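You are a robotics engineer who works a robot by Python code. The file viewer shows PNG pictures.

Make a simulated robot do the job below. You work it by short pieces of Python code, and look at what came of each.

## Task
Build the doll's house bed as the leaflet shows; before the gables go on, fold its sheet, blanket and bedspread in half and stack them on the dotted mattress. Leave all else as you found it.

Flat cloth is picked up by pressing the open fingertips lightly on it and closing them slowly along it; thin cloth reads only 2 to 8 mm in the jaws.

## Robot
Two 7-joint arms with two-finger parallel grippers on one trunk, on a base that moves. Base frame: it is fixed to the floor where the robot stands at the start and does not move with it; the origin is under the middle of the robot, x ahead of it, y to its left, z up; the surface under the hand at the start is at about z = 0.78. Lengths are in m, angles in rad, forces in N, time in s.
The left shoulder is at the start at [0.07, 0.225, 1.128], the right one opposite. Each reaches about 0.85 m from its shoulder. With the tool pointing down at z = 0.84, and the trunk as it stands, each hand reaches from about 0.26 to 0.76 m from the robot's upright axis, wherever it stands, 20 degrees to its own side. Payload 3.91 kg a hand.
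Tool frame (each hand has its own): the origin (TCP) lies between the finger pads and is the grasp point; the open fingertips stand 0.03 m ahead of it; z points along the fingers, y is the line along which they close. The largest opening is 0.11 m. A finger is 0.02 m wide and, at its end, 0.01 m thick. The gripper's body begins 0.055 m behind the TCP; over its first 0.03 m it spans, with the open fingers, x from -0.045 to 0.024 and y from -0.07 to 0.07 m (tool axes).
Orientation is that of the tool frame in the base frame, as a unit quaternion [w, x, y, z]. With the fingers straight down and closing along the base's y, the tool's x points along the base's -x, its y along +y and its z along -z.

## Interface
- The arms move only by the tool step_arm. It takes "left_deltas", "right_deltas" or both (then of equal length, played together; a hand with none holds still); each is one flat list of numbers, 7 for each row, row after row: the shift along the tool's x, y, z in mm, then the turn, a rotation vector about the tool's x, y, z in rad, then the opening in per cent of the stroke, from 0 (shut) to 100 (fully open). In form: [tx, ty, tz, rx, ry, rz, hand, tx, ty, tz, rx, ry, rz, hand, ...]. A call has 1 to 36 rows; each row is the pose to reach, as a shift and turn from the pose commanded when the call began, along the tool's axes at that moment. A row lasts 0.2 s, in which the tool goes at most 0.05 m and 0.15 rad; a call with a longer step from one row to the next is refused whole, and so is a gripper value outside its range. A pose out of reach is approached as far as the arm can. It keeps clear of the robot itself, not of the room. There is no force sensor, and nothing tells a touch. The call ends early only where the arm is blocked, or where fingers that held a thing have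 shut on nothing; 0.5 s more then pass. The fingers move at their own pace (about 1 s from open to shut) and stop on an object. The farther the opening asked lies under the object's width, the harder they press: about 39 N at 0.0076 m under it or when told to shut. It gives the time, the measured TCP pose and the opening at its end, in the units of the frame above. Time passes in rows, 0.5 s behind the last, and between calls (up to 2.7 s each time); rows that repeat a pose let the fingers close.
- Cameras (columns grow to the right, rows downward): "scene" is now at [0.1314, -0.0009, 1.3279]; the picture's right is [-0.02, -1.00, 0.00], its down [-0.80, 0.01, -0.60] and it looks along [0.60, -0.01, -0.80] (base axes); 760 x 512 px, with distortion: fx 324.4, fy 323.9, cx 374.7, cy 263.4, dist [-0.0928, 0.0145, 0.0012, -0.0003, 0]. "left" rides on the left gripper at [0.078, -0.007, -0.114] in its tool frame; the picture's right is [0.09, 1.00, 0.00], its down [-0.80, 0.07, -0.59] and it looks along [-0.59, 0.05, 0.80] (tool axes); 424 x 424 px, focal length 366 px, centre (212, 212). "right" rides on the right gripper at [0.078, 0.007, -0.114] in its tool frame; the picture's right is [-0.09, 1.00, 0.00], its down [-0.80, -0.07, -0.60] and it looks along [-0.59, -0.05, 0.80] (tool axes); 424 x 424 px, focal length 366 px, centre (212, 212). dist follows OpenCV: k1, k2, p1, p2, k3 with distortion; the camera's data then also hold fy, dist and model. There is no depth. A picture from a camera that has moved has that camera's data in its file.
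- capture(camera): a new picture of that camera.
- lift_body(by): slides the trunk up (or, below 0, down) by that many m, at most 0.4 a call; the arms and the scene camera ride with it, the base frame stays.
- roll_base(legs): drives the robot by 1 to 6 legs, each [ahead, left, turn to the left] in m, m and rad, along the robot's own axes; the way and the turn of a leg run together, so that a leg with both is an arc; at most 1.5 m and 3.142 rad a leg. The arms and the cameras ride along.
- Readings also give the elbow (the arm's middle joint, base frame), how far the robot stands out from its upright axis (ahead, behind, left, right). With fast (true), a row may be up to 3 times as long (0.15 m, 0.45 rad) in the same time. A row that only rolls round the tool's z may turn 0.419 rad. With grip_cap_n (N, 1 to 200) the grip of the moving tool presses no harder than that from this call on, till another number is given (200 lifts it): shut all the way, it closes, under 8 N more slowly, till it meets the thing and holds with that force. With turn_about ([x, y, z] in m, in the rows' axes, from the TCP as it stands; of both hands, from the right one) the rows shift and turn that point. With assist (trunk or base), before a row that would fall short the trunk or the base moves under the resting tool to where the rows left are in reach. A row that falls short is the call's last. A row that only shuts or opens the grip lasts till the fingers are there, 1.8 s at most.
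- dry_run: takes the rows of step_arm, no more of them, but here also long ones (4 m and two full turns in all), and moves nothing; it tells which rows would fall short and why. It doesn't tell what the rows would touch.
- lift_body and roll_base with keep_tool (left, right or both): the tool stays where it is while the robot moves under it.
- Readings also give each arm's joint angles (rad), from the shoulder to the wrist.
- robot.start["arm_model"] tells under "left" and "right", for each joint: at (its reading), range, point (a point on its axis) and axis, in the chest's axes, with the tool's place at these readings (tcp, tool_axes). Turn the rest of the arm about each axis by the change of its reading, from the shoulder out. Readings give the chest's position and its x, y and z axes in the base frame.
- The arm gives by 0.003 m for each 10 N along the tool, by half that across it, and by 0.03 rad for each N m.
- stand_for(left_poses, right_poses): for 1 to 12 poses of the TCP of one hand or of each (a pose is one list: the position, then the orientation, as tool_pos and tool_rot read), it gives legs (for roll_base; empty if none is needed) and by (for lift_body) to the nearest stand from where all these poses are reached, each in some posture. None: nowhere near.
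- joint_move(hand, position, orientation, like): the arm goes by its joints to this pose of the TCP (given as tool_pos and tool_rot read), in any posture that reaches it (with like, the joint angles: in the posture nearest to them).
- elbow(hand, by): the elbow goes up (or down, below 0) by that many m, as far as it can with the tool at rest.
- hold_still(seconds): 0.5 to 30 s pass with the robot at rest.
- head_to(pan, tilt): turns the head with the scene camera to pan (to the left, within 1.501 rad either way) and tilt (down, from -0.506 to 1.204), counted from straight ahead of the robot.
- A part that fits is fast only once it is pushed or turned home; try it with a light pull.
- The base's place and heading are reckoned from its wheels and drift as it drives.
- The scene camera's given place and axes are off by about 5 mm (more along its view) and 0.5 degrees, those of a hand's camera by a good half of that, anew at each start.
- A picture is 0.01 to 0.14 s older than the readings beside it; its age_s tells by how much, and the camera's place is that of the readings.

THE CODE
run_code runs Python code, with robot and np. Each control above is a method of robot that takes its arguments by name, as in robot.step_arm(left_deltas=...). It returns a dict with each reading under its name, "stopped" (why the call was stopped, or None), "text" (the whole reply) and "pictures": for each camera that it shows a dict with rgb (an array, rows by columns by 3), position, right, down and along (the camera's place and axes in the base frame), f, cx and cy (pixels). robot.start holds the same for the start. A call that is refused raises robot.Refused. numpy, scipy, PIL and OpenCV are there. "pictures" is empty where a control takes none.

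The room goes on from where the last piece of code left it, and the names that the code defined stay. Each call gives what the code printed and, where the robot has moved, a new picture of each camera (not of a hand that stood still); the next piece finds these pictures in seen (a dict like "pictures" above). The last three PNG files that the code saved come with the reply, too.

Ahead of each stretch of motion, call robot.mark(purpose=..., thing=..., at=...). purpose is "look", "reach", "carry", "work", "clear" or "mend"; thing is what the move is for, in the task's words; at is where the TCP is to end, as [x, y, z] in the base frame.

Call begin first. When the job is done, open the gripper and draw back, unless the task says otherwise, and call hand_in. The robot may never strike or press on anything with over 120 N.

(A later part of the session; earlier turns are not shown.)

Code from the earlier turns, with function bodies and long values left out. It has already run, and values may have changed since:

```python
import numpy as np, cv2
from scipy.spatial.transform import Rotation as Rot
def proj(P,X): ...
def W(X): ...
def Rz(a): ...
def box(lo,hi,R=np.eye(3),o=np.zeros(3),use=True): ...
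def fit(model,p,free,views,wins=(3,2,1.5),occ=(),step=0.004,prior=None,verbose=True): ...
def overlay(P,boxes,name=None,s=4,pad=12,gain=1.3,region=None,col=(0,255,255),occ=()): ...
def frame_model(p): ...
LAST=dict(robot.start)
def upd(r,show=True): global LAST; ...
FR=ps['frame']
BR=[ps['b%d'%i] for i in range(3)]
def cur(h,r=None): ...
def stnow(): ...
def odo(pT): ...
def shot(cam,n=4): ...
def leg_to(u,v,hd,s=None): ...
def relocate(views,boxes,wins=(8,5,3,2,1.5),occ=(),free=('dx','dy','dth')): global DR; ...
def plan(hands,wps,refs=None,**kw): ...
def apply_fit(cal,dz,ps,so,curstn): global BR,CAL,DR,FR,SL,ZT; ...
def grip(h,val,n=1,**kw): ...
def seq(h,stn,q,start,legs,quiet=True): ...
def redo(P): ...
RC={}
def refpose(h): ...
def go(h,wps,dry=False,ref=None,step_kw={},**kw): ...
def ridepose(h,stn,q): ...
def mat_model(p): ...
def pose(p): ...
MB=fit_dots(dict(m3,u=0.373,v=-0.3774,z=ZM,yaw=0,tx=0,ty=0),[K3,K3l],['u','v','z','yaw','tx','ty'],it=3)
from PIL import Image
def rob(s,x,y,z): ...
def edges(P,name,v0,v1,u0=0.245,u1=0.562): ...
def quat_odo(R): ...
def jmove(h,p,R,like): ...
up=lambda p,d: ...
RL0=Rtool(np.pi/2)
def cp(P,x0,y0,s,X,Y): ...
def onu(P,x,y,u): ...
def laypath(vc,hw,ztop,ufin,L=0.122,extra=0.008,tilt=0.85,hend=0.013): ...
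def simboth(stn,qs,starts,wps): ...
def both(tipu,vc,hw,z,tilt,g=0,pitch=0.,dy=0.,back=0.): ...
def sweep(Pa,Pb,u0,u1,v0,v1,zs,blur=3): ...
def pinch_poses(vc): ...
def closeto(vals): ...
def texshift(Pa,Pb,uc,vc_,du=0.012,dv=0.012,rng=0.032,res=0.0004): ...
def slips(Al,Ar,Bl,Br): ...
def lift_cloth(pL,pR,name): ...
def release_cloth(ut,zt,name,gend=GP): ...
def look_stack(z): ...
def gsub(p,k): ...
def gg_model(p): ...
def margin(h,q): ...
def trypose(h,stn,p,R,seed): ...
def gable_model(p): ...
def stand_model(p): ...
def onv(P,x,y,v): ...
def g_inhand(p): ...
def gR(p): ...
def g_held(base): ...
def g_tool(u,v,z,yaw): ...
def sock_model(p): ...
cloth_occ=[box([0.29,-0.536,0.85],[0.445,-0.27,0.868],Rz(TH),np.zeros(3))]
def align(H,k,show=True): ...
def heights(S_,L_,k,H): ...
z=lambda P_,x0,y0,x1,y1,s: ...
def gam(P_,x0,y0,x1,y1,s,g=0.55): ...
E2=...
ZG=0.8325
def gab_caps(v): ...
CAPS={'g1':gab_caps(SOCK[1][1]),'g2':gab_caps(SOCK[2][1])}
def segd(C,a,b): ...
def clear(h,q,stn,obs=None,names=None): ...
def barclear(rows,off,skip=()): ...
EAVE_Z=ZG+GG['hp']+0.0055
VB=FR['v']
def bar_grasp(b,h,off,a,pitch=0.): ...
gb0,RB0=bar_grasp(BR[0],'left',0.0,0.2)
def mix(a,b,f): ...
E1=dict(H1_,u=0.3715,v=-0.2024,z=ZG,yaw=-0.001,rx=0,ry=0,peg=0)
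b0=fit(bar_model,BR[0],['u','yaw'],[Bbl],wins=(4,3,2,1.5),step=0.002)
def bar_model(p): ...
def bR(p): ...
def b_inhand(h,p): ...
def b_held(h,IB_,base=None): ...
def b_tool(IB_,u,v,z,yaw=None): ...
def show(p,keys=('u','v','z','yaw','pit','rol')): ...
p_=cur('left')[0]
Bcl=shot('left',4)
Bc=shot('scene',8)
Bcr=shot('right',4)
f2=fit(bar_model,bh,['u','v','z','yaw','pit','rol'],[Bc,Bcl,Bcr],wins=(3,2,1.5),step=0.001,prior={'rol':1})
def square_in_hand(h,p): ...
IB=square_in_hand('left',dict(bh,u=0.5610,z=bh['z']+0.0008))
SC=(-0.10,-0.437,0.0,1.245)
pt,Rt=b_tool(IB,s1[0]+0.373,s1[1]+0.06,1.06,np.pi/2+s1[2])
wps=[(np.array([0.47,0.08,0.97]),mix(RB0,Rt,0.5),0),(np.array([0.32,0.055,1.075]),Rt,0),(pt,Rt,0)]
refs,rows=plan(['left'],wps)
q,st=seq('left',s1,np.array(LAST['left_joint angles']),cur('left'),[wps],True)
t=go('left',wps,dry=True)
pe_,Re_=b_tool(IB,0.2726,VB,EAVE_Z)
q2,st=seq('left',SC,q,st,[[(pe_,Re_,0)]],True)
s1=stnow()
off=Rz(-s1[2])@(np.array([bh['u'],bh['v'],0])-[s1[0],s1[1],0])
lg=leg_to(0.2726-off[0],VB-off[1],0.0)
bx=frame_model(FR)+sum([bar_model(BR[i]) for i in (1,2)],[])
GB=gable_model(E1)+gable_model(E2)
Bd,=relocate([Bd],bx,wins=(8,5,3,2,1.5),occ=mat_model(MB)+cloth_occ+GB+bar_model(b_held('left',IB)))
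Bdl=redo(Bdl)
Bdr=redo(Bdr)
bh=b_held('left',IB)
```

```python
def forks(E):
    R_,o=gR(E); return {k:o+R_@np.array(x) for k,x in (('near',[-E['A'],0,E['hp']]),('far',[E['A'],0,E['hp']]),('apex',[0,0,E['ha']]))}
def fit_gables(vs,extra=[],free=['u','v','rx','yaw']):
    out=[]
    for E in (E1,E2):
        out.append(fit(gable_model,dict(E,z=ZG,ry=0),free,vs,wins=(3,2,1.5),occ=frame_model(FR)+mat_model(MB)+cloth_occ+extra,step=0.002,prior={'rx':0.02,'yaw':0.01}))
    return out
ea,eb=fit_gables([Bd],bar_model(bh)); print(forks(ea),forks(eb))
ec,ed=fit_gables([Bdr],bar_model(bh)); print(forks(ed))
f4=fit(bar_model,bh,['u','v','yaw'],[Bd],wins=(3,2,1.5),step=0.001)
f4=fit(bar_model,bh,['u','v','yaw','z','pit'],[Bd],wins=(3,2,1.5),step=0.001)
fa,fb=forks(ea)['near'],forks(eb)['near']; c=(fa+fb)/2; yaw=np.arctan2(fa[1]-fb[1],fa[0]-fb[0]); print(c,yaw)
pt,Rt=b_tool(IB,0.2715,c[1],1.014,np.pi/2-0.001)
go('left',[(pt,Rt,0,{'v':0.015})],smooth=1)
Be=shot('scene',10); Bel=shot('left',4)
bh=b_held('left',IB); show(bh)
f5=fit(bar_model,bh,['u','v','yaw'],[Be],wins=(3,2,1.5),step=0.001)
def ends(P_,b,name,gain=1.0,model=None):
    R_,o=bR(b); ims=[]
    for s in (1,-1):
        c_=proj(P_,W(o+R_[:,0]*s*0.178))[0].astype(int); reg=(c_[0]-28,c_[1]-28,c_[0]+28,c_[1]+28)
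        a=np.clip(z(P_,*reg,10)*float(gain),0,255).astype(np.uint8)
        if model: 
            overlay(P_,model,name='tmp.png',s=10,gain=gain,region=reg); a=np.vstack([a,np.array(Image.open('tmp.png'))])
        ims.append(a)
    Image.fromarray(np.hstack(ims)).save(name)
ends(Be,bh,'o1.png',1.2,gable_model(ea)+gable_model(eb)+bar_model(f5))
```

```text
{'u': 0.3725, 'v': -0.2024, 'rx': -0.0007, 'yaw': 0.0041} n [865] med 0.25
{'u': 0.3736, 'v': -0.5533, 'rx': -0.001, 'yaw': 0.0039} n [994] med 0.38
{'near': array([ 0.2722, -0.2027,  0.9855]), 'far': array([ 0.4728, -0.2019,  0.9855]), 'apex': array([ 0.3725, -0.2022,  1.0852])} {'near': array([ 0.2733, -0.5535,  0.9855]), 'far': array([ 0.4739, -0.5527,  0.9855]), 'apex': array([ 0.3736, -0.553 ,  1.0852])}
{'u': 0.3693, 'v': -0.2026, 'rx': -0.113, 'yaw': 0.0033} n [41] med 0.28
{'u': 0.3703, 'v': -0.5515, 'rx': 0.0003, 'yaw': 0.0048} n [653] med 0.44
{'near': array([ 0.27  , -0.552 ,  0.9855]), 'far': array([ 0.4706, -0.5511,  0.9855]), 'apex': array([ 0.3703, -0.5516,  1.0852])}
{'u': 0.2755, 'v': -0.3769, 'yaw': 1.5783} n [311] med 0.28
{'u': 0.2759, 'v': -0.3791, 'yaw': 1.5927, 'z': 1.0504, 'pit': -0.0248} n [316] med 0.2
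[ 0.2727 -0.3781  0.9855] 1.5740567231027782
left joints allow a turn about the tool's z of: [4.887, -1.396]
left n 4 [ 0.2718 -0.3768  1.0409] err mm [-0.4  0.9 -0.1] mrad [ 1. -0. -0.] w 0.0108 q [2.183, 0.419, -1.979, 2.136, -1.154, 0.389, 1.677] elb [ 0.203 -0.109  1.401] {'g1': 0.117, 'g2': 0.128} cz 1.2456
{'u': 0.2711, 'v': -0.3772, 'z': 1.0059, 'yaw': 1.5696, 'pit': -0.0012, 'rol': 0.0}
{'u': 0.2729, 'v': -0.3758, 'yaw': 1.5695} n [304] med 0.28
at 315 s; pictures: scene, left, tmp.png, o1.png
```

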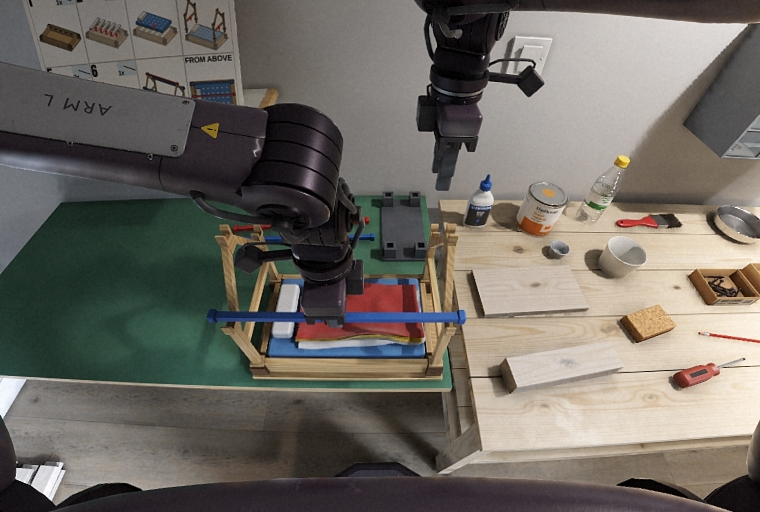

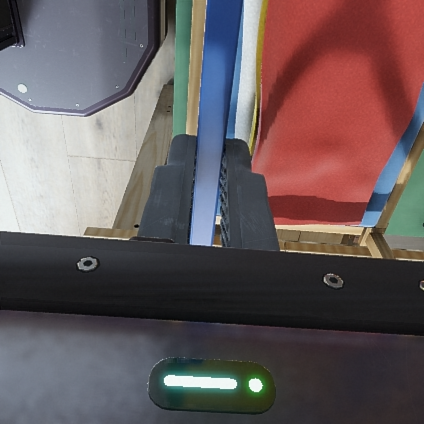

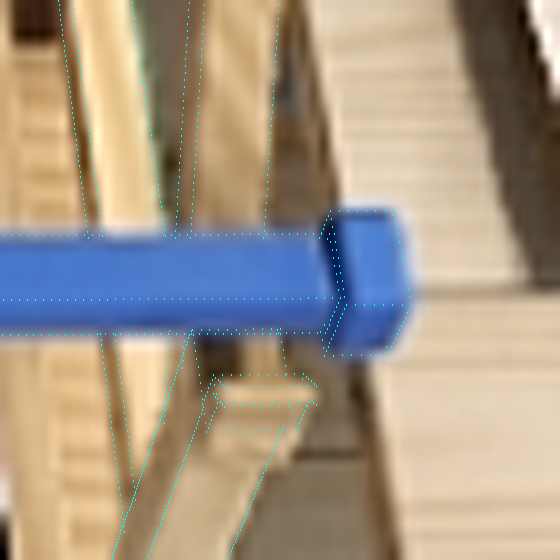

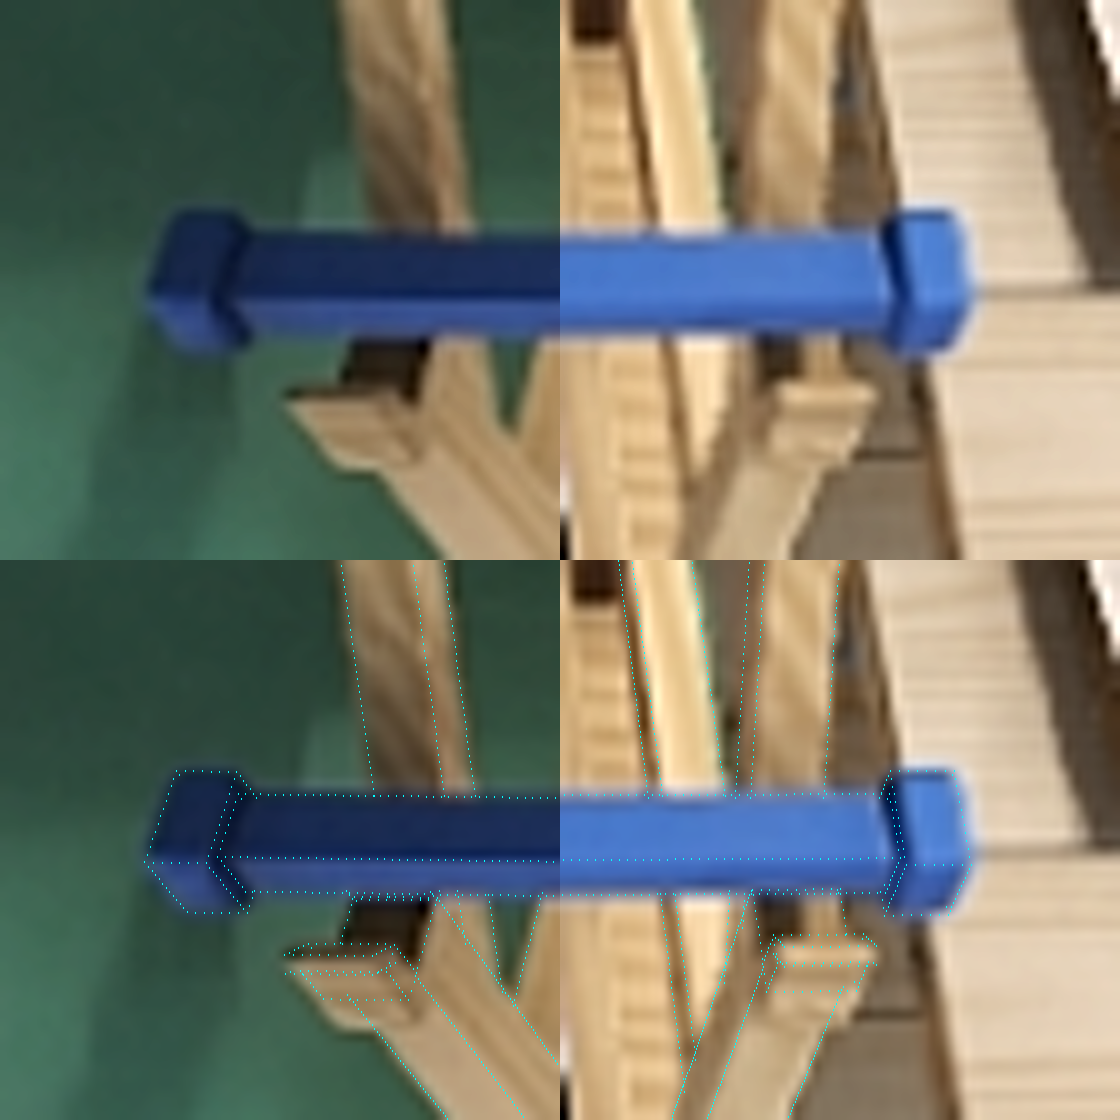

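```python
pq,Rq=refpose('left'); Rq=Rz(0.003)@Rq
q1=pq+[0,-0.0023,-0.002]; q2=q1+[0,0,-0.0215]
go('left',[(q1,Rq,0,{'t':1.5}),(q2,Rq,0,{'v':0.005})],smooth=1)
Bf=shot('scene',10); Bfl=shot('left',4)
bh=b_held('left',IB); show(bh)
f5=fit(bar_model,bh,['u','v','yaw'],[Bf],wins=(3,2,1.5),step=0.001,occ=GB)
ends(Bf,bh,'o1.png',1.2,gable_model(ea)+gable_model(eb)+bar_model(f5))
```

```text
left joints allow a turn about the tool's z of: [4.887, -1.396]
left n 7 [ 0.2725 -0.3792  1.0191] err mm [ 0.6 -0.1  1.7] mrad [-1. -4. -3.] w 0.0108 q [2.147, 0.393, -2.018, 2.128, -1.115, 0.335, 1.684] elb [ 0.211 -0.115  1.393] {'g1': 0.109, 'g2': 0.122} cz 1.2451
{'u': 0.2719, 'v': -0.3796, 'z': 0.9841, 'yaw': 1.5696, 'pit': 0.0007, 'rol': -0.004}
{'u': 0.2729, 'v': -0.3781, 'yaw': 1.5714} n [306] med 0.21
at 317 s; pictures: scene, left, tmp.png, o1.png
```

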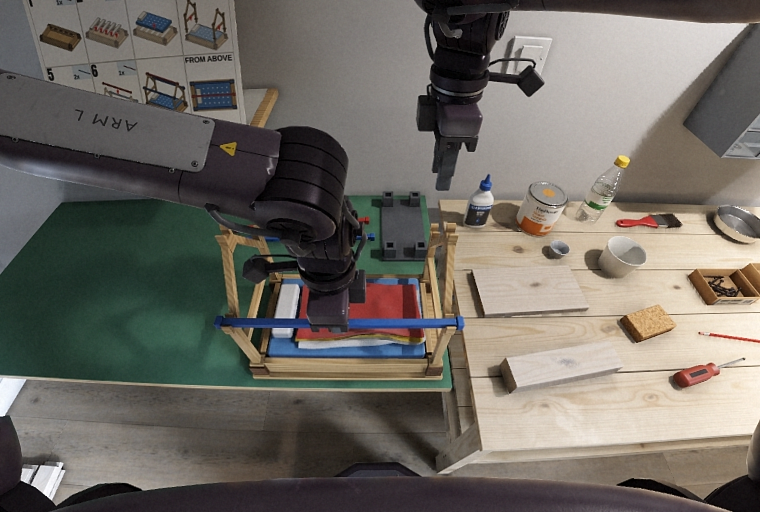

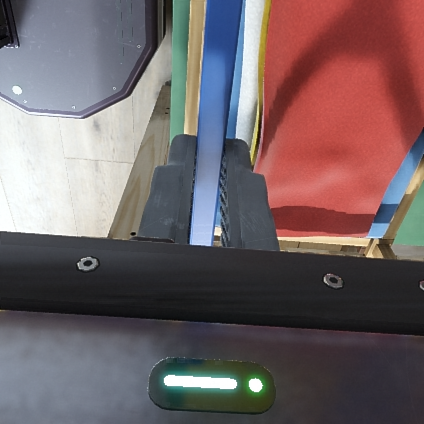

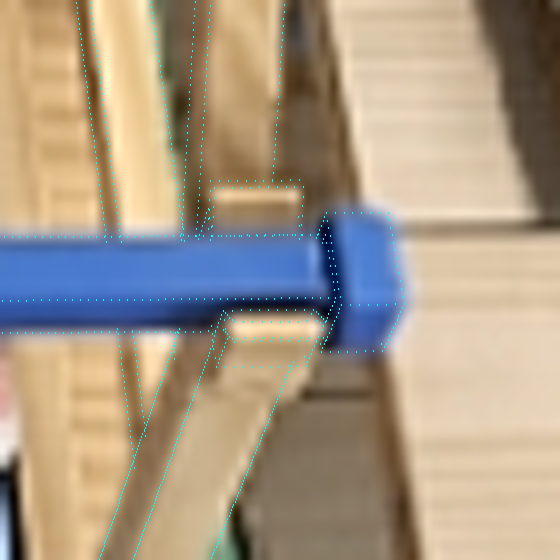

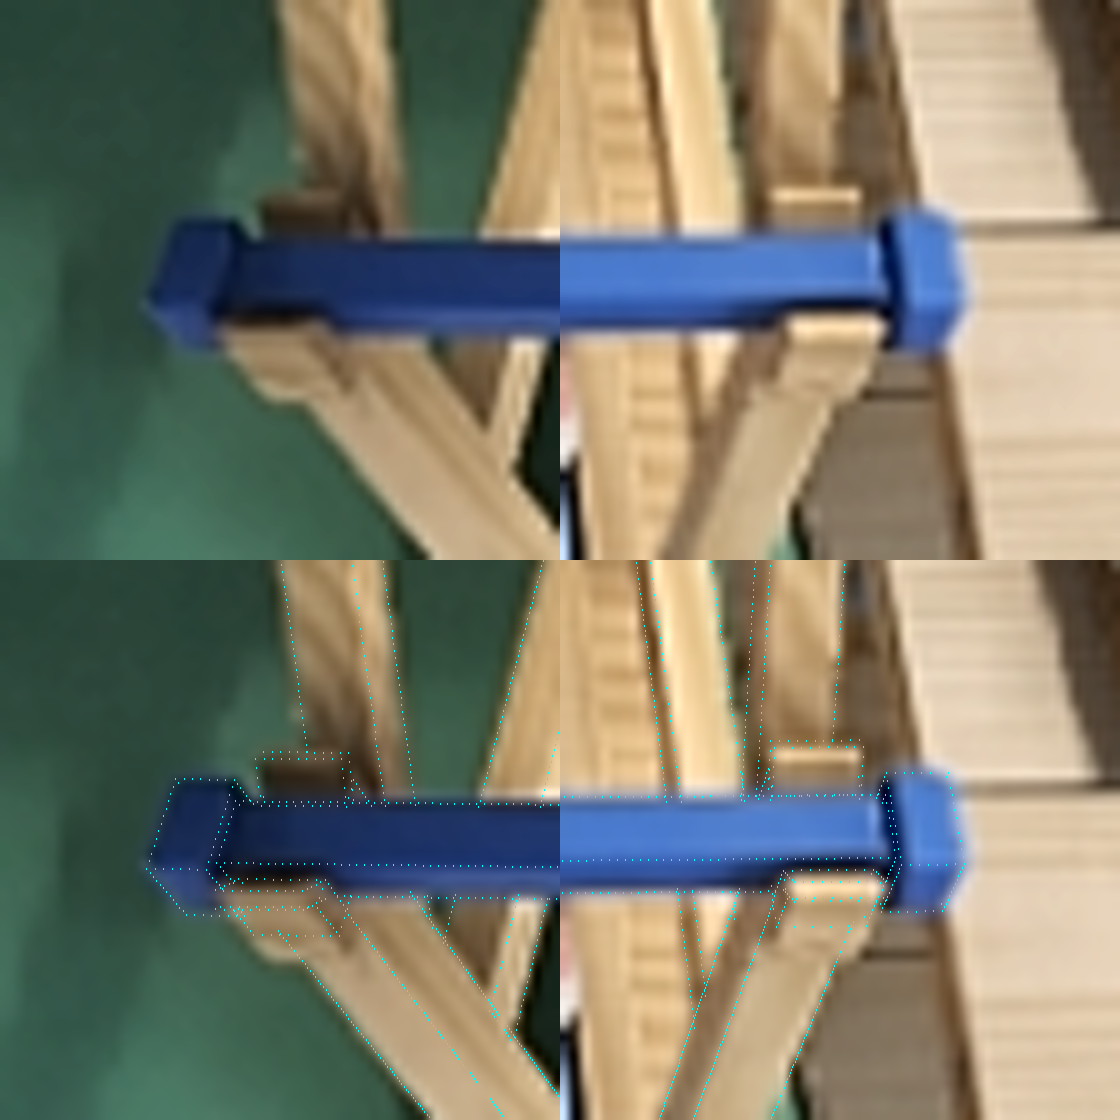

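```python
CAPS['near']=[([0.2727,VB-0.195,0.992],[0.2727,VB+0.195,0.992],0.009)]
s1=stnow(); pz=q2+[0,0,0.0012]; eL=rob(s1,0.33,0.30,1.08)
wps=[(pz,Rq,28,{'t':2}),(pz,Rq,30,{'t':1}),(pz+[0,0,0.05],Rq,30,{'v':0.02}),(np.array([0.25,-0.28,1.09]),Rq,30),(eL,Rz(s1[2])@RL0,30)]
q,st=seq('left',s1,np.array(LAST['left_joint angles']),cur('left'),[wps],True)
ref={'left':(q2,Rq)}
t=go('left',wps,dry=True,ref=ref); print(t); assert t.startswith('every')
robot.mark(purpose='clear',thing='blue bar',at=odo(eL))
go('left',wps,ref=ref)
Bg=shot('scene',10)
NB=fit(bar_model,dict(f5,rol=0,pit=0,z=0.984),['u','v','yaw'],[Bg],wins=(3,2,1.5),step=0.001,occ=GB)
ends(Bg,NB,'o1.png',1.2)
SD=(0.06,-0.25,0.0,1.245); s1=stnow()
for f in np.linspace(0,1,6):
    s=tuple(np.array(s1)*(1-f)+np.array(SD)*f)
    print(np.round(s,3),[{a:round(float(c[a]),3) for a in sorted(c,key=c.get)[:2]} for c in (clear(h,np.array(LAST[h+'_joint angles']),s) for h in('left','right'))])
```

```text
n 14 end [ 2.83  1.19 -2.57  2.36 -1.47  0.42  0.98] maxe 0.003 elb [0.12 0.5  0.11] {'near': 0.073, 'g1': 0.078, 'g2': 0.122}
left hand would fall short: row 14 (row 14: joint 3, 5 at its end (1 is at the shoulder); short by 0.005 m and 0.0 rad; another posture of the arm reaches the last pose; with assist the robot looks for a place from which the rows are in reach)
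Traceback (most recent call last):
  File "code169", line 6, in <module>
    t=go('left',wps,dry=True,ref=ref); print(t); assert t.startswith('every')
                                                        ~~~~~~~~~~~~^^^^^^^^^
AssertionError
at 317 s; pictures: scene
```

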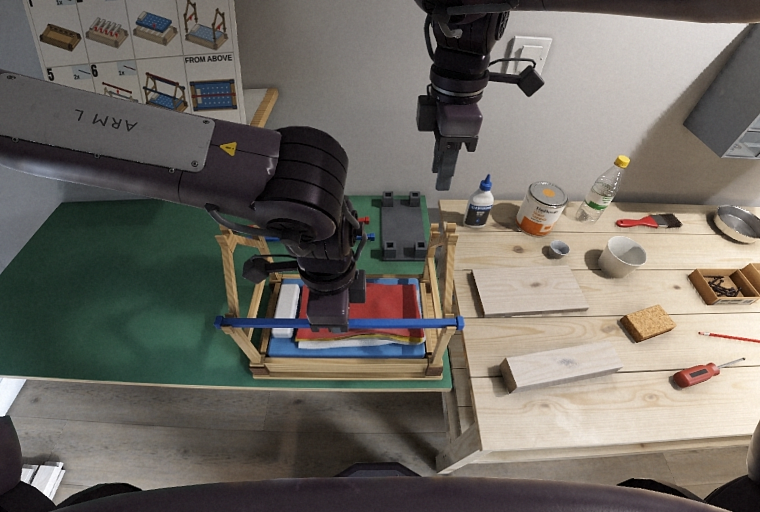

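```python
eL=rob(s1,0.365,0.25,1.13)
wps=[(pz,Rq,28,{'t':2}),(pz,Rq,30,{'t':1}),(pz+[0,0,0.05],Rq,30,{'v':0.02}),(np.array([0.265,-0.30,1.115]),Rq,30),(eL,Rz(s1[2])@RL0,30)]
q,st=seq('left',s1,np.array(LAST['left_joint angles']),cur('left'),[wps],True)
ref={'left':(q2,Rq)}
t=go('left',wps,dry=True,ref=ref); print(t); assert t.startswith('every')
robot.mark(purpose='clear',thing='blue bar',at=odo(eL))
go('left',wps,ref=ref)
Bg=shot('scene',10)
NB=fit(bar_model,dict(f5,rol=0,pit=0,z=0.984),['u','v','yaw'],[Bg],wins=(3,2,1.5),step=0.001,occ=GB)
ends(Bg,NB,'o1.png',1.2)
SD=(0.06,-0.25,0.0,1.245); s1=stnow()
for f in np.linspace(0,1,6):
    s=tuple(np.array(s1)*(1-f)+np.array(SD)*f)
    print(np.round(s,3),[{a:round(float(c[a]),3) for a in sorted(c,key=c.get)[:2]} for c in (clear(h,np.array(LAST[h+'_joint angles']),s) for h in('left','right'))])
```

```text
n 13 end [ 2.7   0.96 -2.32  2.24 -1.42  0.6   1.09] maxe 0.000 elb [0.16 0.46 0.16] {'near': 0.073, 'g1': 0.091, 'g2': 0.122}
every row is in reach
left joints allow a turn about the tool's z of: [4.014, -1.92]
left n 13 [ 0.2646 -0.1881  1.1296] err mm [ 0.4 -0.3 -0.4] mrad [2. 1. 0.] w 0.0328 q [2.653, 0.984, -2.248, 2.248, -1.464, 0.586, 1.098] elb [0.062 0.027 1.398] {'g1': 0.102, 'near': 0.185} cz 1.2457
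{'u': 0.2735, 'v': -0.3788, 'yaw': 1.5719} n [314] med 0.27
[-0.099 -0.44   0.009  1.246] [{'g1': 0.102, 'near': 0.185}, {'g2': 0.121, 'near': 0.253}]
[-0.067 -0.402  0.007  1.246] [{'g1': 0.094, 'near': 0.185}, {'g2': 0.133, 'near': 0.268}]
[-0.035 -0.364  0.005  1.245] [{'g1': 0.101, 'near': 0.192}, {'g2': 0.157, 'shelf': 0.243}]
[-0.003 -0.326  0.003  1.245] [{'g1': 0.124, 'shelf': 0.198}, {'g2': 0.19, 'shelf': 0.203}]
[ 0.028 -0.288  0.002  1.245] [{'g1': 0.15, 'shelf': 0.166}, {'shelf': 0.167, 'leaf': 0.168}]
[ 0.06  -0.25   0.     1.245] [{'shelf': 0.134, 'leaf': 0.169}, {'leaf': 0.127, 'shelf': 0.135}]
at 321 s; pictures: scene, left, o1.png
```

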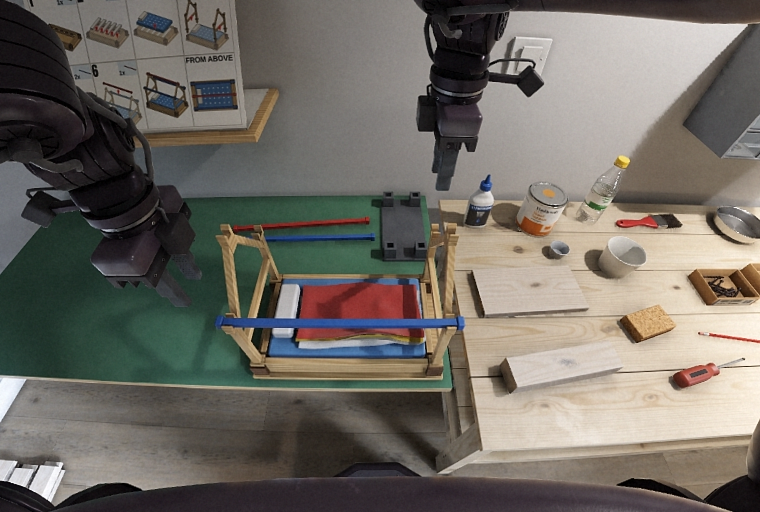

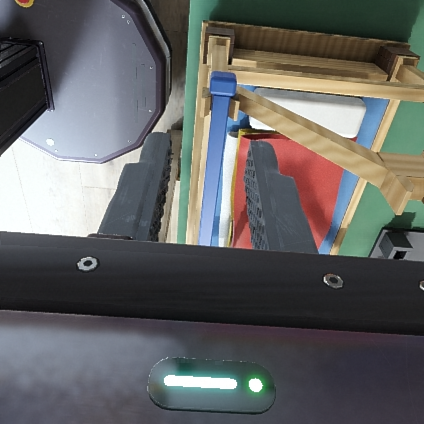

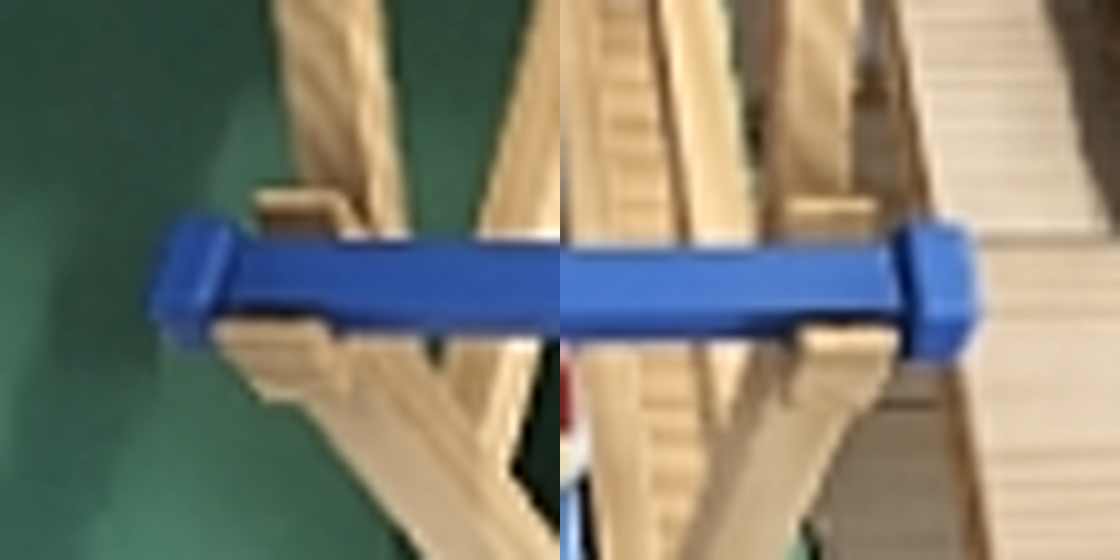

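```python
gb1,RB1=bar_grasp(BR[1],'right',-0.055,0.12)
lg=leg_to(*SD[:3]); print(lg)
robot.mark(purpose='reach',thing='blue bar',at=odo(gb1))
upd(robot.roll_base(legs=[lg])); RC.clear()
Ca=shot('scene',8); Car=shot('right',4); Cal=shot('left',3)
bx=frame_model(FR)+sum([bar_model(BR[i]) for i in (1,2)],[])
Ca,=relocate([Ca],bx,wins=(8,5,3,2,1.5),occ=mat_model(MB)+cloth_occ+GB+bar_model(NB))
Car=redo(Car); Cal=redo(Cal)
for i in (1,2):
    for vs in ([Ca],[Car]): fit(bar_model,BR[i],['u','v','yaw'],vs,wins=(3,2,1.5),step=0.001,occ=GB)
ea,eb=fit_gables([Ca],bar_model(NB))
s1=stnow(); print(s1,gb1)
pre=gb1-RB1[:,2]*0.06
wps=[(np.array([0.605,-0.32,1.0]),mix(cur('right')[1],RB1,0.7),28),(pre,RB1,26)]
seq('right',s1,np.array(LAST['right_joint angles']),cur('right'),[wps,[(gb1,RB1,22)]],True)
print(go('right',wps,dry=True))
```

```text
[0.15934585707445556, 0.18911508513374897, -0.008502875092805302]
left [ 0.4263 -0.0041  1.1296] z [-0.003  0.    -1.   ] x [0.001 1.    0.   ] w 0.0328 q [2.653, 0.983, -2.248, 2.248, -1.464, 0.586, 1.098]
right [ 0.5992 -0.3535  1.1696] z [ 0.     0.003 -1.   ] x [-0.001 -1.    -0.003] w 0.0328 q [2.372, 0.216, -2.229, 1.407, -1.285, 0.833, 1.047]
stn [ 0.061  -0.2523 -0.0004  1.2457] t 323.4
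{'dx': -0.0012, 'dy': -0.0021, 'dth': -0.0008} n [581] med 0.27
DR [ 0.0039  0.0023 -0.0055]
{'u': 0.6439, 'v': -0.2375, 'yaw': 1.5924} n [301] med 0.21
{'u': 0.6423, 'v': -0.2359, 'yaw': 1.5938} n [218] med 0.29
{'u': 0.6988, 'v': -0.2215, 'yaw': 1.6528} n [325] med 0.24
{'u': 0.6964, 'v': -0.2198, 'yaw': 1.6521} n [186] med 0.29
{'u': 0.3728, 'v': -0.2027, 'rx': 0.0002, 'yaw': 0.0035} n [1023] med 0.34
{'u': 0.3732, 'v': -0.5535, 'rx': 0.0026, 'yaw': 0.0088} n [972] med 0.33
(np.float64(0.06263494407460635), np.float64(-0.2508505186631636), np.float64(0.0004477941556628377), np.float64(1.2457)) [ 0.6418 -0.2926  0.8155]
  n 10 end [ 1.68  0.09 -2.19  1.2  -0.98  0.21  1.16] maxe 0.000 elb [ 0.37 -0.24  0.02] {'shelf': 0.047, 'leaf': 0.082, 'bed': 0.09}
  n 4 end [ 1.51  0.04 -2.18  1.01 -0.95  0.16  1.06] maxe 0.000 elb [ 0.37 -0.22 -0.03] {'shelf': 0.046, 'bed': 0.081, 'leaf': 0.083}
every row is in reach
at 323 s; pictures: scene, right, left
```

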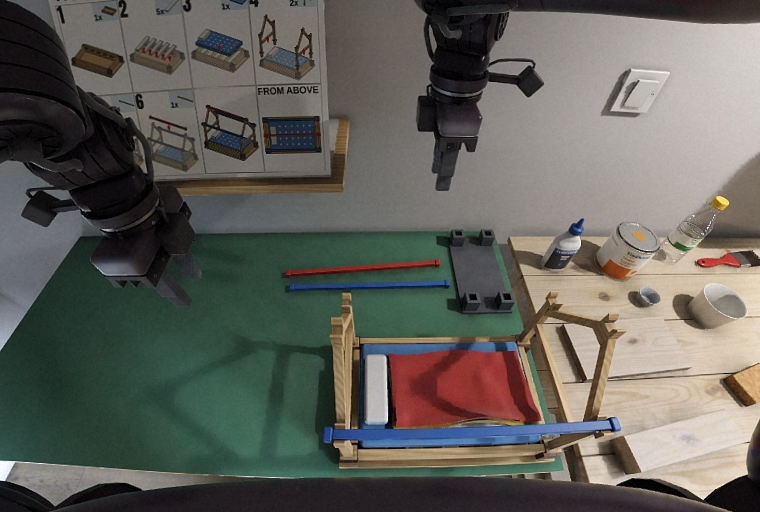

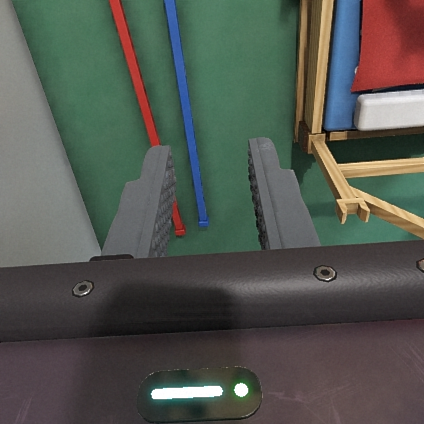

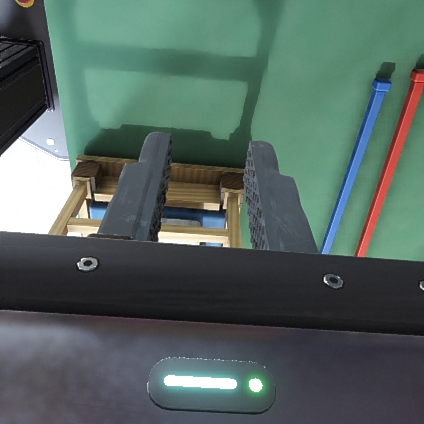

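```python
b1=dict(BR[1],u=0.6425,v=-0.2368,yaw=1.5925)
gb1,RB1=bar_grasp(b1,'right',-0.058,0.12)
pre=gb1-RB1[:,2]*0.04
wps=[(np.array([0.607,-0.32,1.0]),mix(cur('right')[1],RB1,0.7),28),(gb1-RB1[:,2]*0.09,RB1,26),(pre,RB1,25,{'v':0.025})]
go('right',wps)
Cbr=shot('right',4)
b1=fit(bar_model,b1,['u','yaw'],[Cbr],wins=(4,3,2,1.5),step=0.001,prior={'yaw':0.01})
assert abs(b1['u']-0.6425)<0.003
gb1,RB1=bar_grasp(b1,'right',-0.058,0.12)
go('right',[(gb1,RB1,23,{'v':0.015})],smooth=1)
Ccr=shot('right',4); Cc=shot('scene',8)
b1=fit(bar_model,b1,['u'],[Ccr],wins=(4,3,2,1.5),step=0.001)
overlay(Ccr,bar_model(b1),name='o1.png',s=3,gain=1.0,region=(100,0,324,280))
```

```text
right joints allow a turn about the tool's z of: [2.269, -4.363]
right n 11 [ 0.6361 -0.297   0.8554] err mm [ 0.3 -2.   0.2] mrad [-1.  0. -2.] w 0.0268 q [1.637, 0.089, -2.196, 1.173, -0.96, 0.175, 1.138] elb [ 0.432 -0.488  1.257] {'shelf': 0.052, 'bed': 0.083} cz 1.2489
{'u': 0.6432, 'yaw': 1.5936} n [35] med 0.18
right joints allow a turn about the tool's z of: [4.538, -4.363]
right n 4 [ 0.6417 -0.2952  0.8154] err mm [ 0.4 -0.3 -0.1] mrad [-4.  1. -3.] w 0.0268 q [1.538, 0.035, -2.225, 1.04, -0.915, 0.173, 1.098] elb [ 0.432 -0.472  1.227] {'shelf': 0.05, 'bed': 0.08} cz 1.2489
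{'u': 0.643} n [27] med 0.3
at 328 s; pictures: scene, right, o1.png
```

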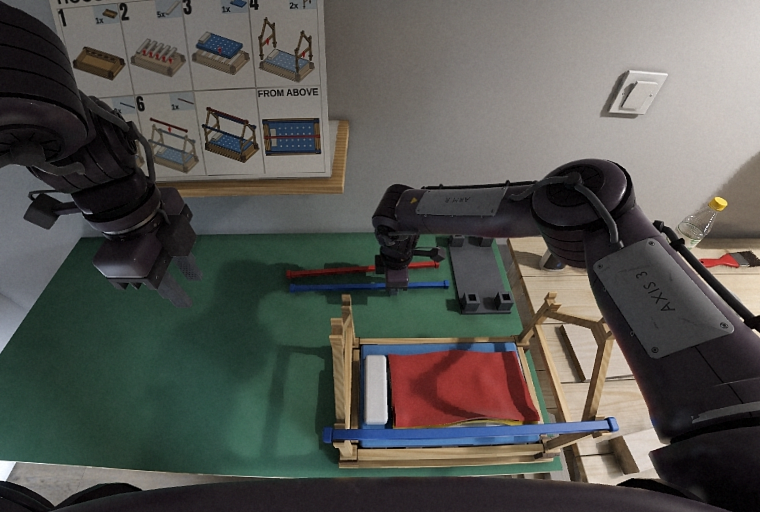

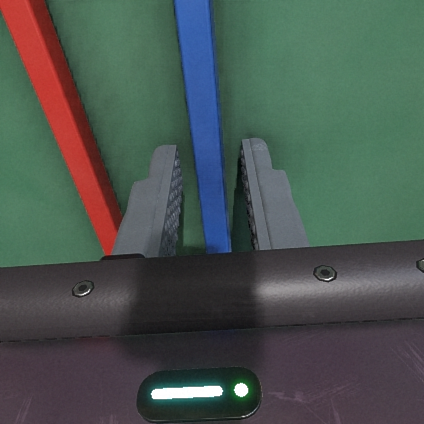

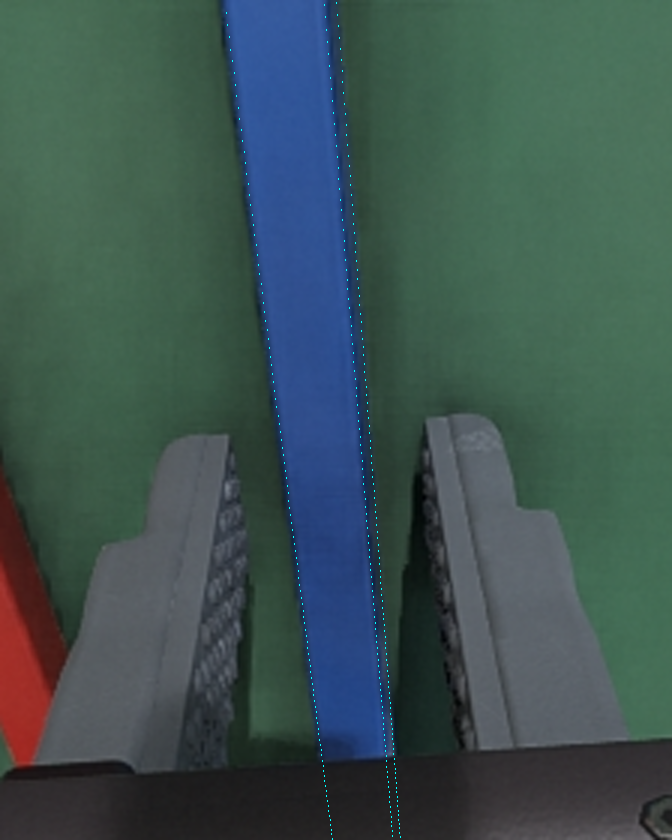

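```python
b1s=fit(bar_model,BR[1],['u','v','yaw'],[Cc],wins=(3,2,1.5),step=0.001,occ=GB)
grip('right',0,1)
assert 0.008<LAST['right_grip_width']<0.014
IB=square_in_hand('right',dict(b1,v=b1s['v'],z=ZT+0.001)); print(IB)
robot.mark(purpose='carry',thing='blue bar',at=odo([0.473,VB-0.058,EAVE_Z+0.026]))
p_=cur('right')[0]
go('right',[(p_+[-0.012,-0.002,0.055],RB1,0,{'v':0.018})],smooth=1)
Cd=shot('scene',8); Cdr=shot('right',4); Cdl=shot('left',4)
bh=b_held('right',IB); show(bh)
f3=fit(bar_model,bh,['v','z','pit'],[Cd],wins=(4,3,2,1.5),step=0.001,occ=GB)
f3=fit(bar_model,bh,['v','z','pit'],[Cd,Cdl],wins=(4,3,2,1.5),step=0.001,occ=GB)
overlay(Cd,bar_model(bh),name='o2.png',s=6,gain=1.3)
```

```text
{'u': 0.6445, 'v': -0.2373, 'yaw': 1.5923} n [241] med 0.21
right w 0.0108 [ 0.6415 -0.2948  0.8159]
(array([[-1.    ,  0.    ,  0.0043],
       [ 0.    ,  1.    ,  0.    ],
       [-0.0043,  0.    , -1.    ]]), array([-0.0576,  0.0004,  0.026 ]))
right joints allow a turn about the tool's z of: [2.094, -4.363]
right n 5 [ 0.6286 -0.2967  0.8703] err mm [-0.9  0.1 -0.6] mrad [-6.  2. -0.] w 0.0108 q [1.686, 0.112, -2.183, 1.244, -0.981, 0.178, 1.169] elb [ 0.43  -0.494  1.268] {'shelf': 0.053, 'bed': 0.083} cz 1.245
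{'u': 0.6299, 'v': -0.2392, 'z': 0.8361, 'yaw': 1.5938, 'pit': 0.0012, 'rol': -0.1177}
{'v': -0.2401, 'z': 0.837, 'pit': -0.0026} n [284] med 0.26
{'v': -0.2394, 'z': 0.8353, 'pit': 0.0083} n [255, 171] med 0.4
at 330 s; pictures: scene, right, o2.png
```

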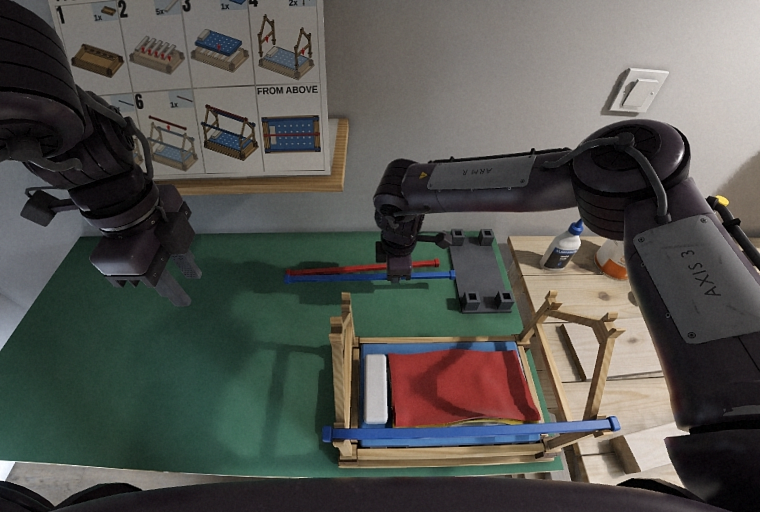

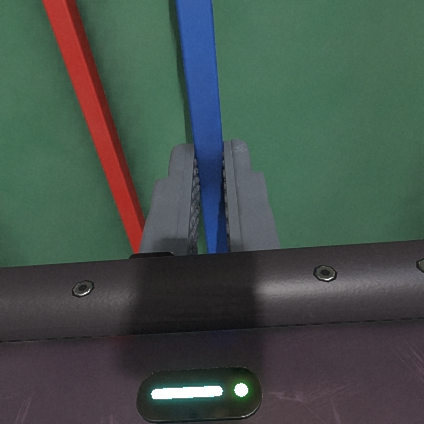

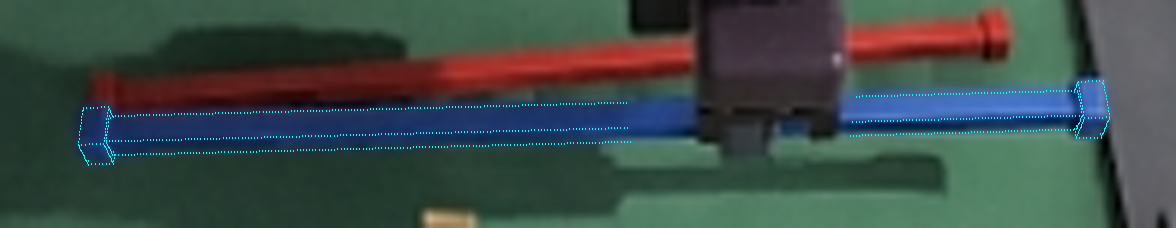

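```python
def bw(u,v,zc,f=1.0,R_=None,o=None):
    p_,Rb=b_tool(IB,u,v,zc)
    if f<1:
        Rb=mix(R_,Rb,f); p_=np.array([u,v,zc])-Rb@IB[1]
    return (p_,Rb,0)+((o,) if o else ())
wps=[bw(0.585,-0.30,0.94,0.5,RB1),bw(0.535,-0.365,1.035),bw(0.485,-0.3775,1.04,o={'v':0.03}),bw(0.4718,-0.3775,1.03,o={'v':0.015}),bw(0.4718,-0.3775,1.015,o={'v':0.01})]
refs,rows=plan(['right'],wps); print(barclear(rows['right'][:-3],IB))
seq('right',stnow(),np.array(LAST['right_joint angles']),cur('right'),[wps],True)
t=go('right',wps,dry=True); print(t); assert t.startswith('every')
go('right',wps)
Ce=shot('scene',10); Cer=shot('right',4); Cel=shot('left',4)
bh=b_held('right',IB); show(bh)
ea,eb=fit_gables([Ce],bar_model(bh)+bar_model(NB)); fa,fb=forks(ea)['far'],forks(eb)['far']; print((fa+fb)/2,np.arctan2(fa[1]-fb[1],fa[0]-fb[0]))
f5=fit(bar_model,bh,['u','v','yaw'],[Ce],wins=(3,2,1.5),step=0.001)
ends(Ce,bh,'o1.png',1.2,gable_model(ea)+gable_model(eb)+bar_model(f5))
overlay(Cel,gable_model(ea)+bar_model(bh),name='o2.png',s=3,gain=1.0,region=(0,0,424,280))
```

```text
{'g2': 0.018, 'g1': 0.018, 'stand': 0.021, 'table': 0.063}
  n 13 end [ 2.32  0.71 -2.26  2.12 -1.16  0.39  1.3 ] maxe 0.000 elb [ 0.25 -0.41  0.15] {'shelf': 0.057, 'bed': 0.084, 'g2': 0.087}
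every row is in reach
right joints allow a turn about the tool's z of: [1.745, -4.363]
right n 13 [ 0.4723 -0.4361  1.0404] err mm [ 0.2 -1.2 -0.8] mrad [2. 0. 1.] w 0.0108 q [2.232, 0.766, -2.142, 2.121, -1.26, 0.344, 1.276] elb [ 0.318 -0.674  1.378] {'g2': 0.085, 'near': 0.17} cz 1.2462
{'u': 0.4719, 'v': -0.3786, 'z': 1.0063, 'yaw': 1.5705, 'pit': -0.0015, 'rol': 0.0003}
{'u': 0.3734, 'v': -0.2023, 'rx': 0.0002, 'yaw': 0.0054} n [945] med 0.33
{'u': 0.3739, 'v': -0.5531, 'rx': 0.002, 'yaw': 0.0069} n [899] med 0.32
[ 0.4739 -0.3773  0.9855] 1.5723044825393706
{'u': 0.4733, 'v': -0.3777, 'yaw': 1.5704} n [304] med 0.22
at 334 s; pictures: scene, right, tmp.png, o1.png, o2.png
```

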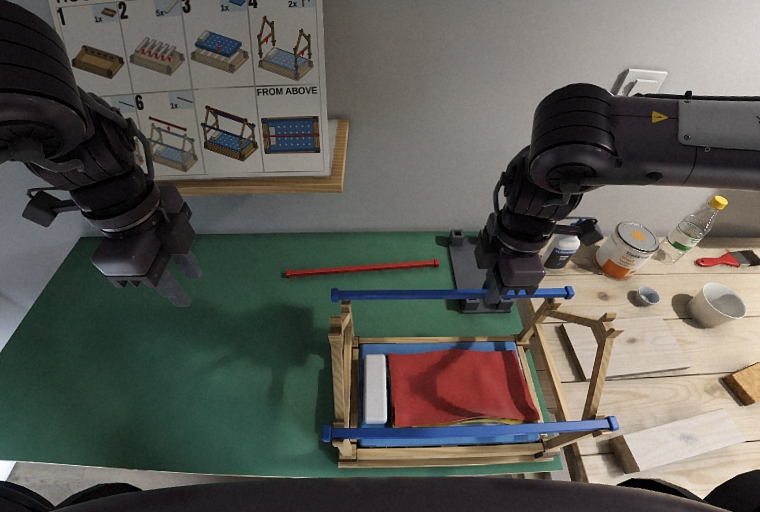

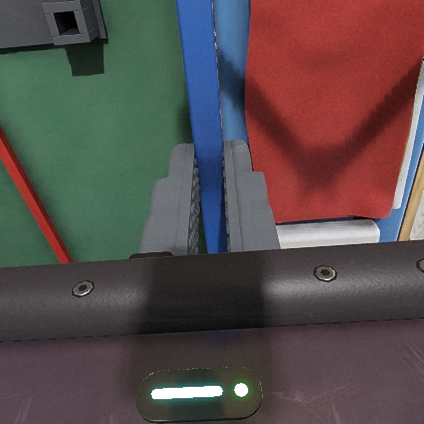

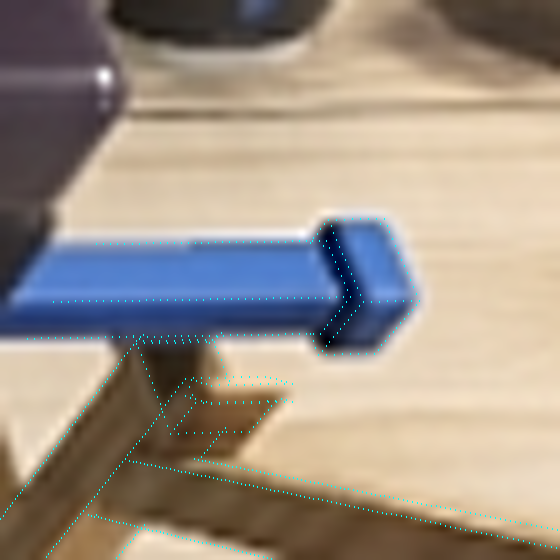

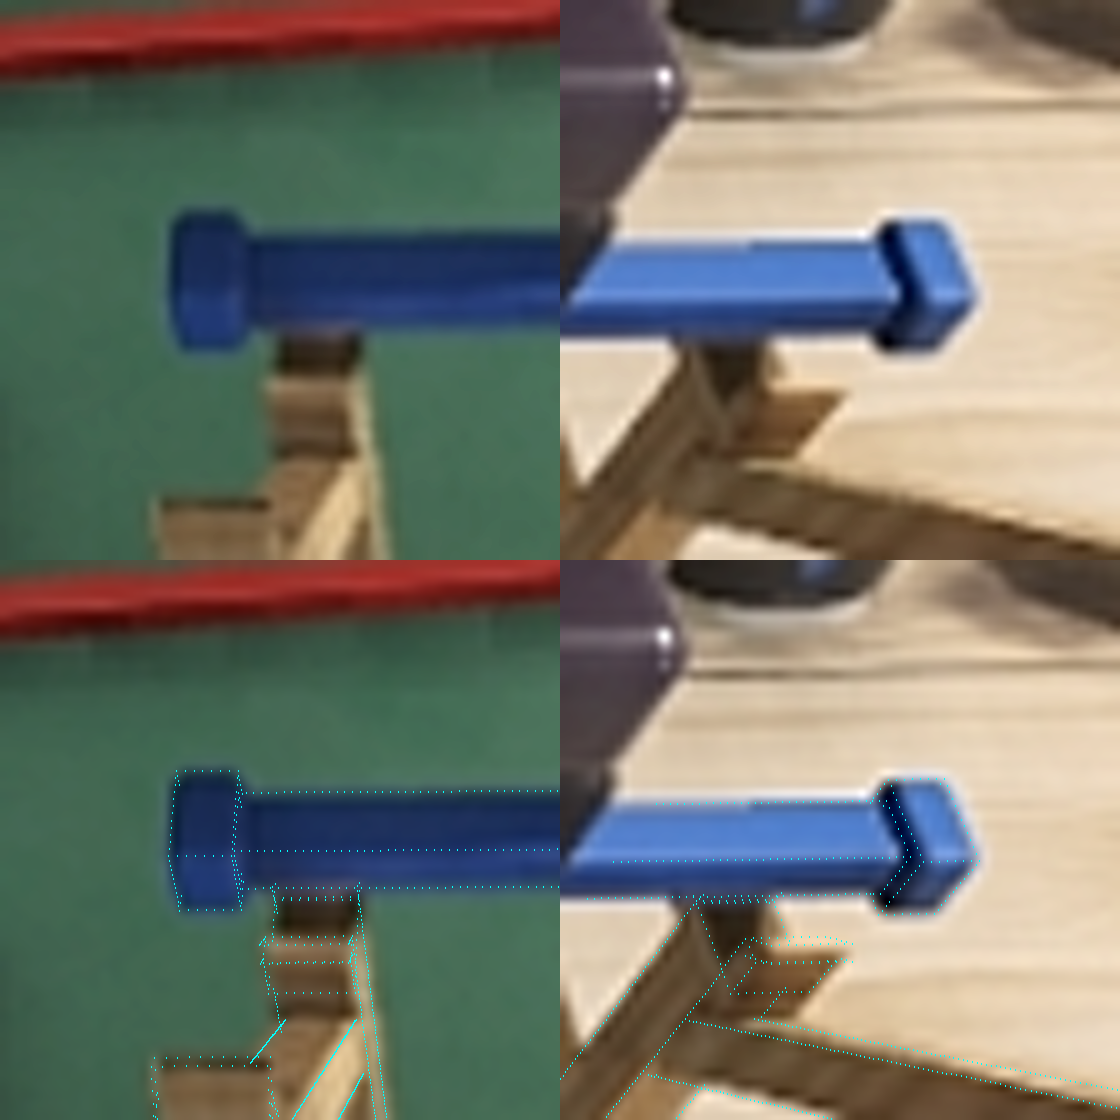

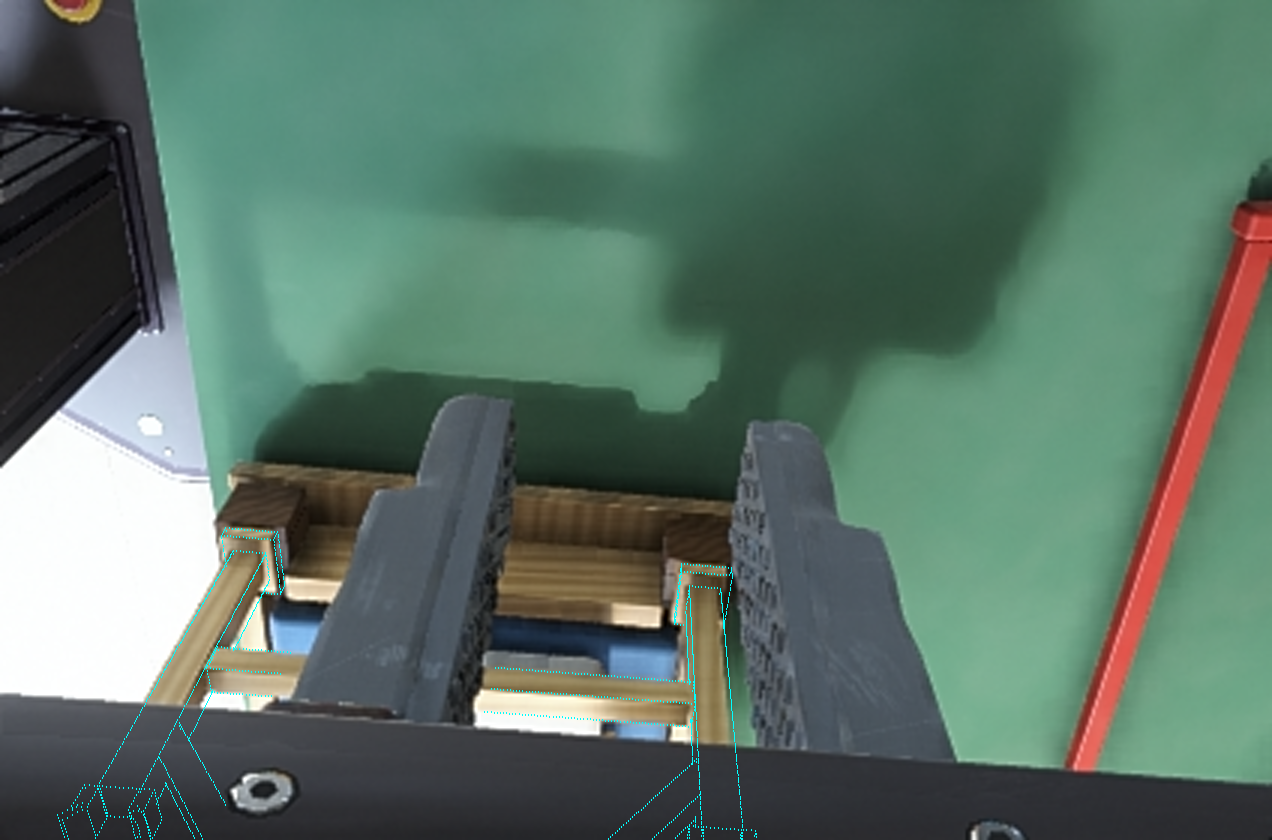

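```python
pq,Rq=refpose('right')
q2=pq+[0,0.0003,-0.0228]
go('right',[(q2,Rq,0,{'v':0.005})],smooth=1)
Cf=shot('scene',10)
bh=b_held('right',IB); show(bh)
f5=fit(bar_model,bh,['u','v','yaw'],[Cf],wins=(3,2,1.5),step=0.001,occ=GB)
ends(Cf,bh,'o1.png',1.2,gable_model(ea)+gable_model(eb)+bar_model(f5))
```

```text
right joints allow a turn about the tool's z of: [1.745, -4.363]
right n 6 [ 0.4725 -0.4356  1.0191] err mm [0.1 0.3 1.5] mrad [ 1. -3.  1.] w 0.0108 q [2.182, 0.759, -2.157, 2.117, -1.229, 0.288, 1.279] elb [ 0.325 -0.673  1.369] {'g2': 0.075, 'near': 0.159} cz 1.2463
{'u': 0.4721, 'v': -0.378, 'z': 0.9849, 'yaw': 1.5705, 'pit': -0.0012, 'rol': -0.0025}
{'u': 0.4732, 'v': -0.3775, 'yaw': 1.5707} n [300] med 0.26
at 335 s; pictures: scene, right, tmp.png, o1.png
```

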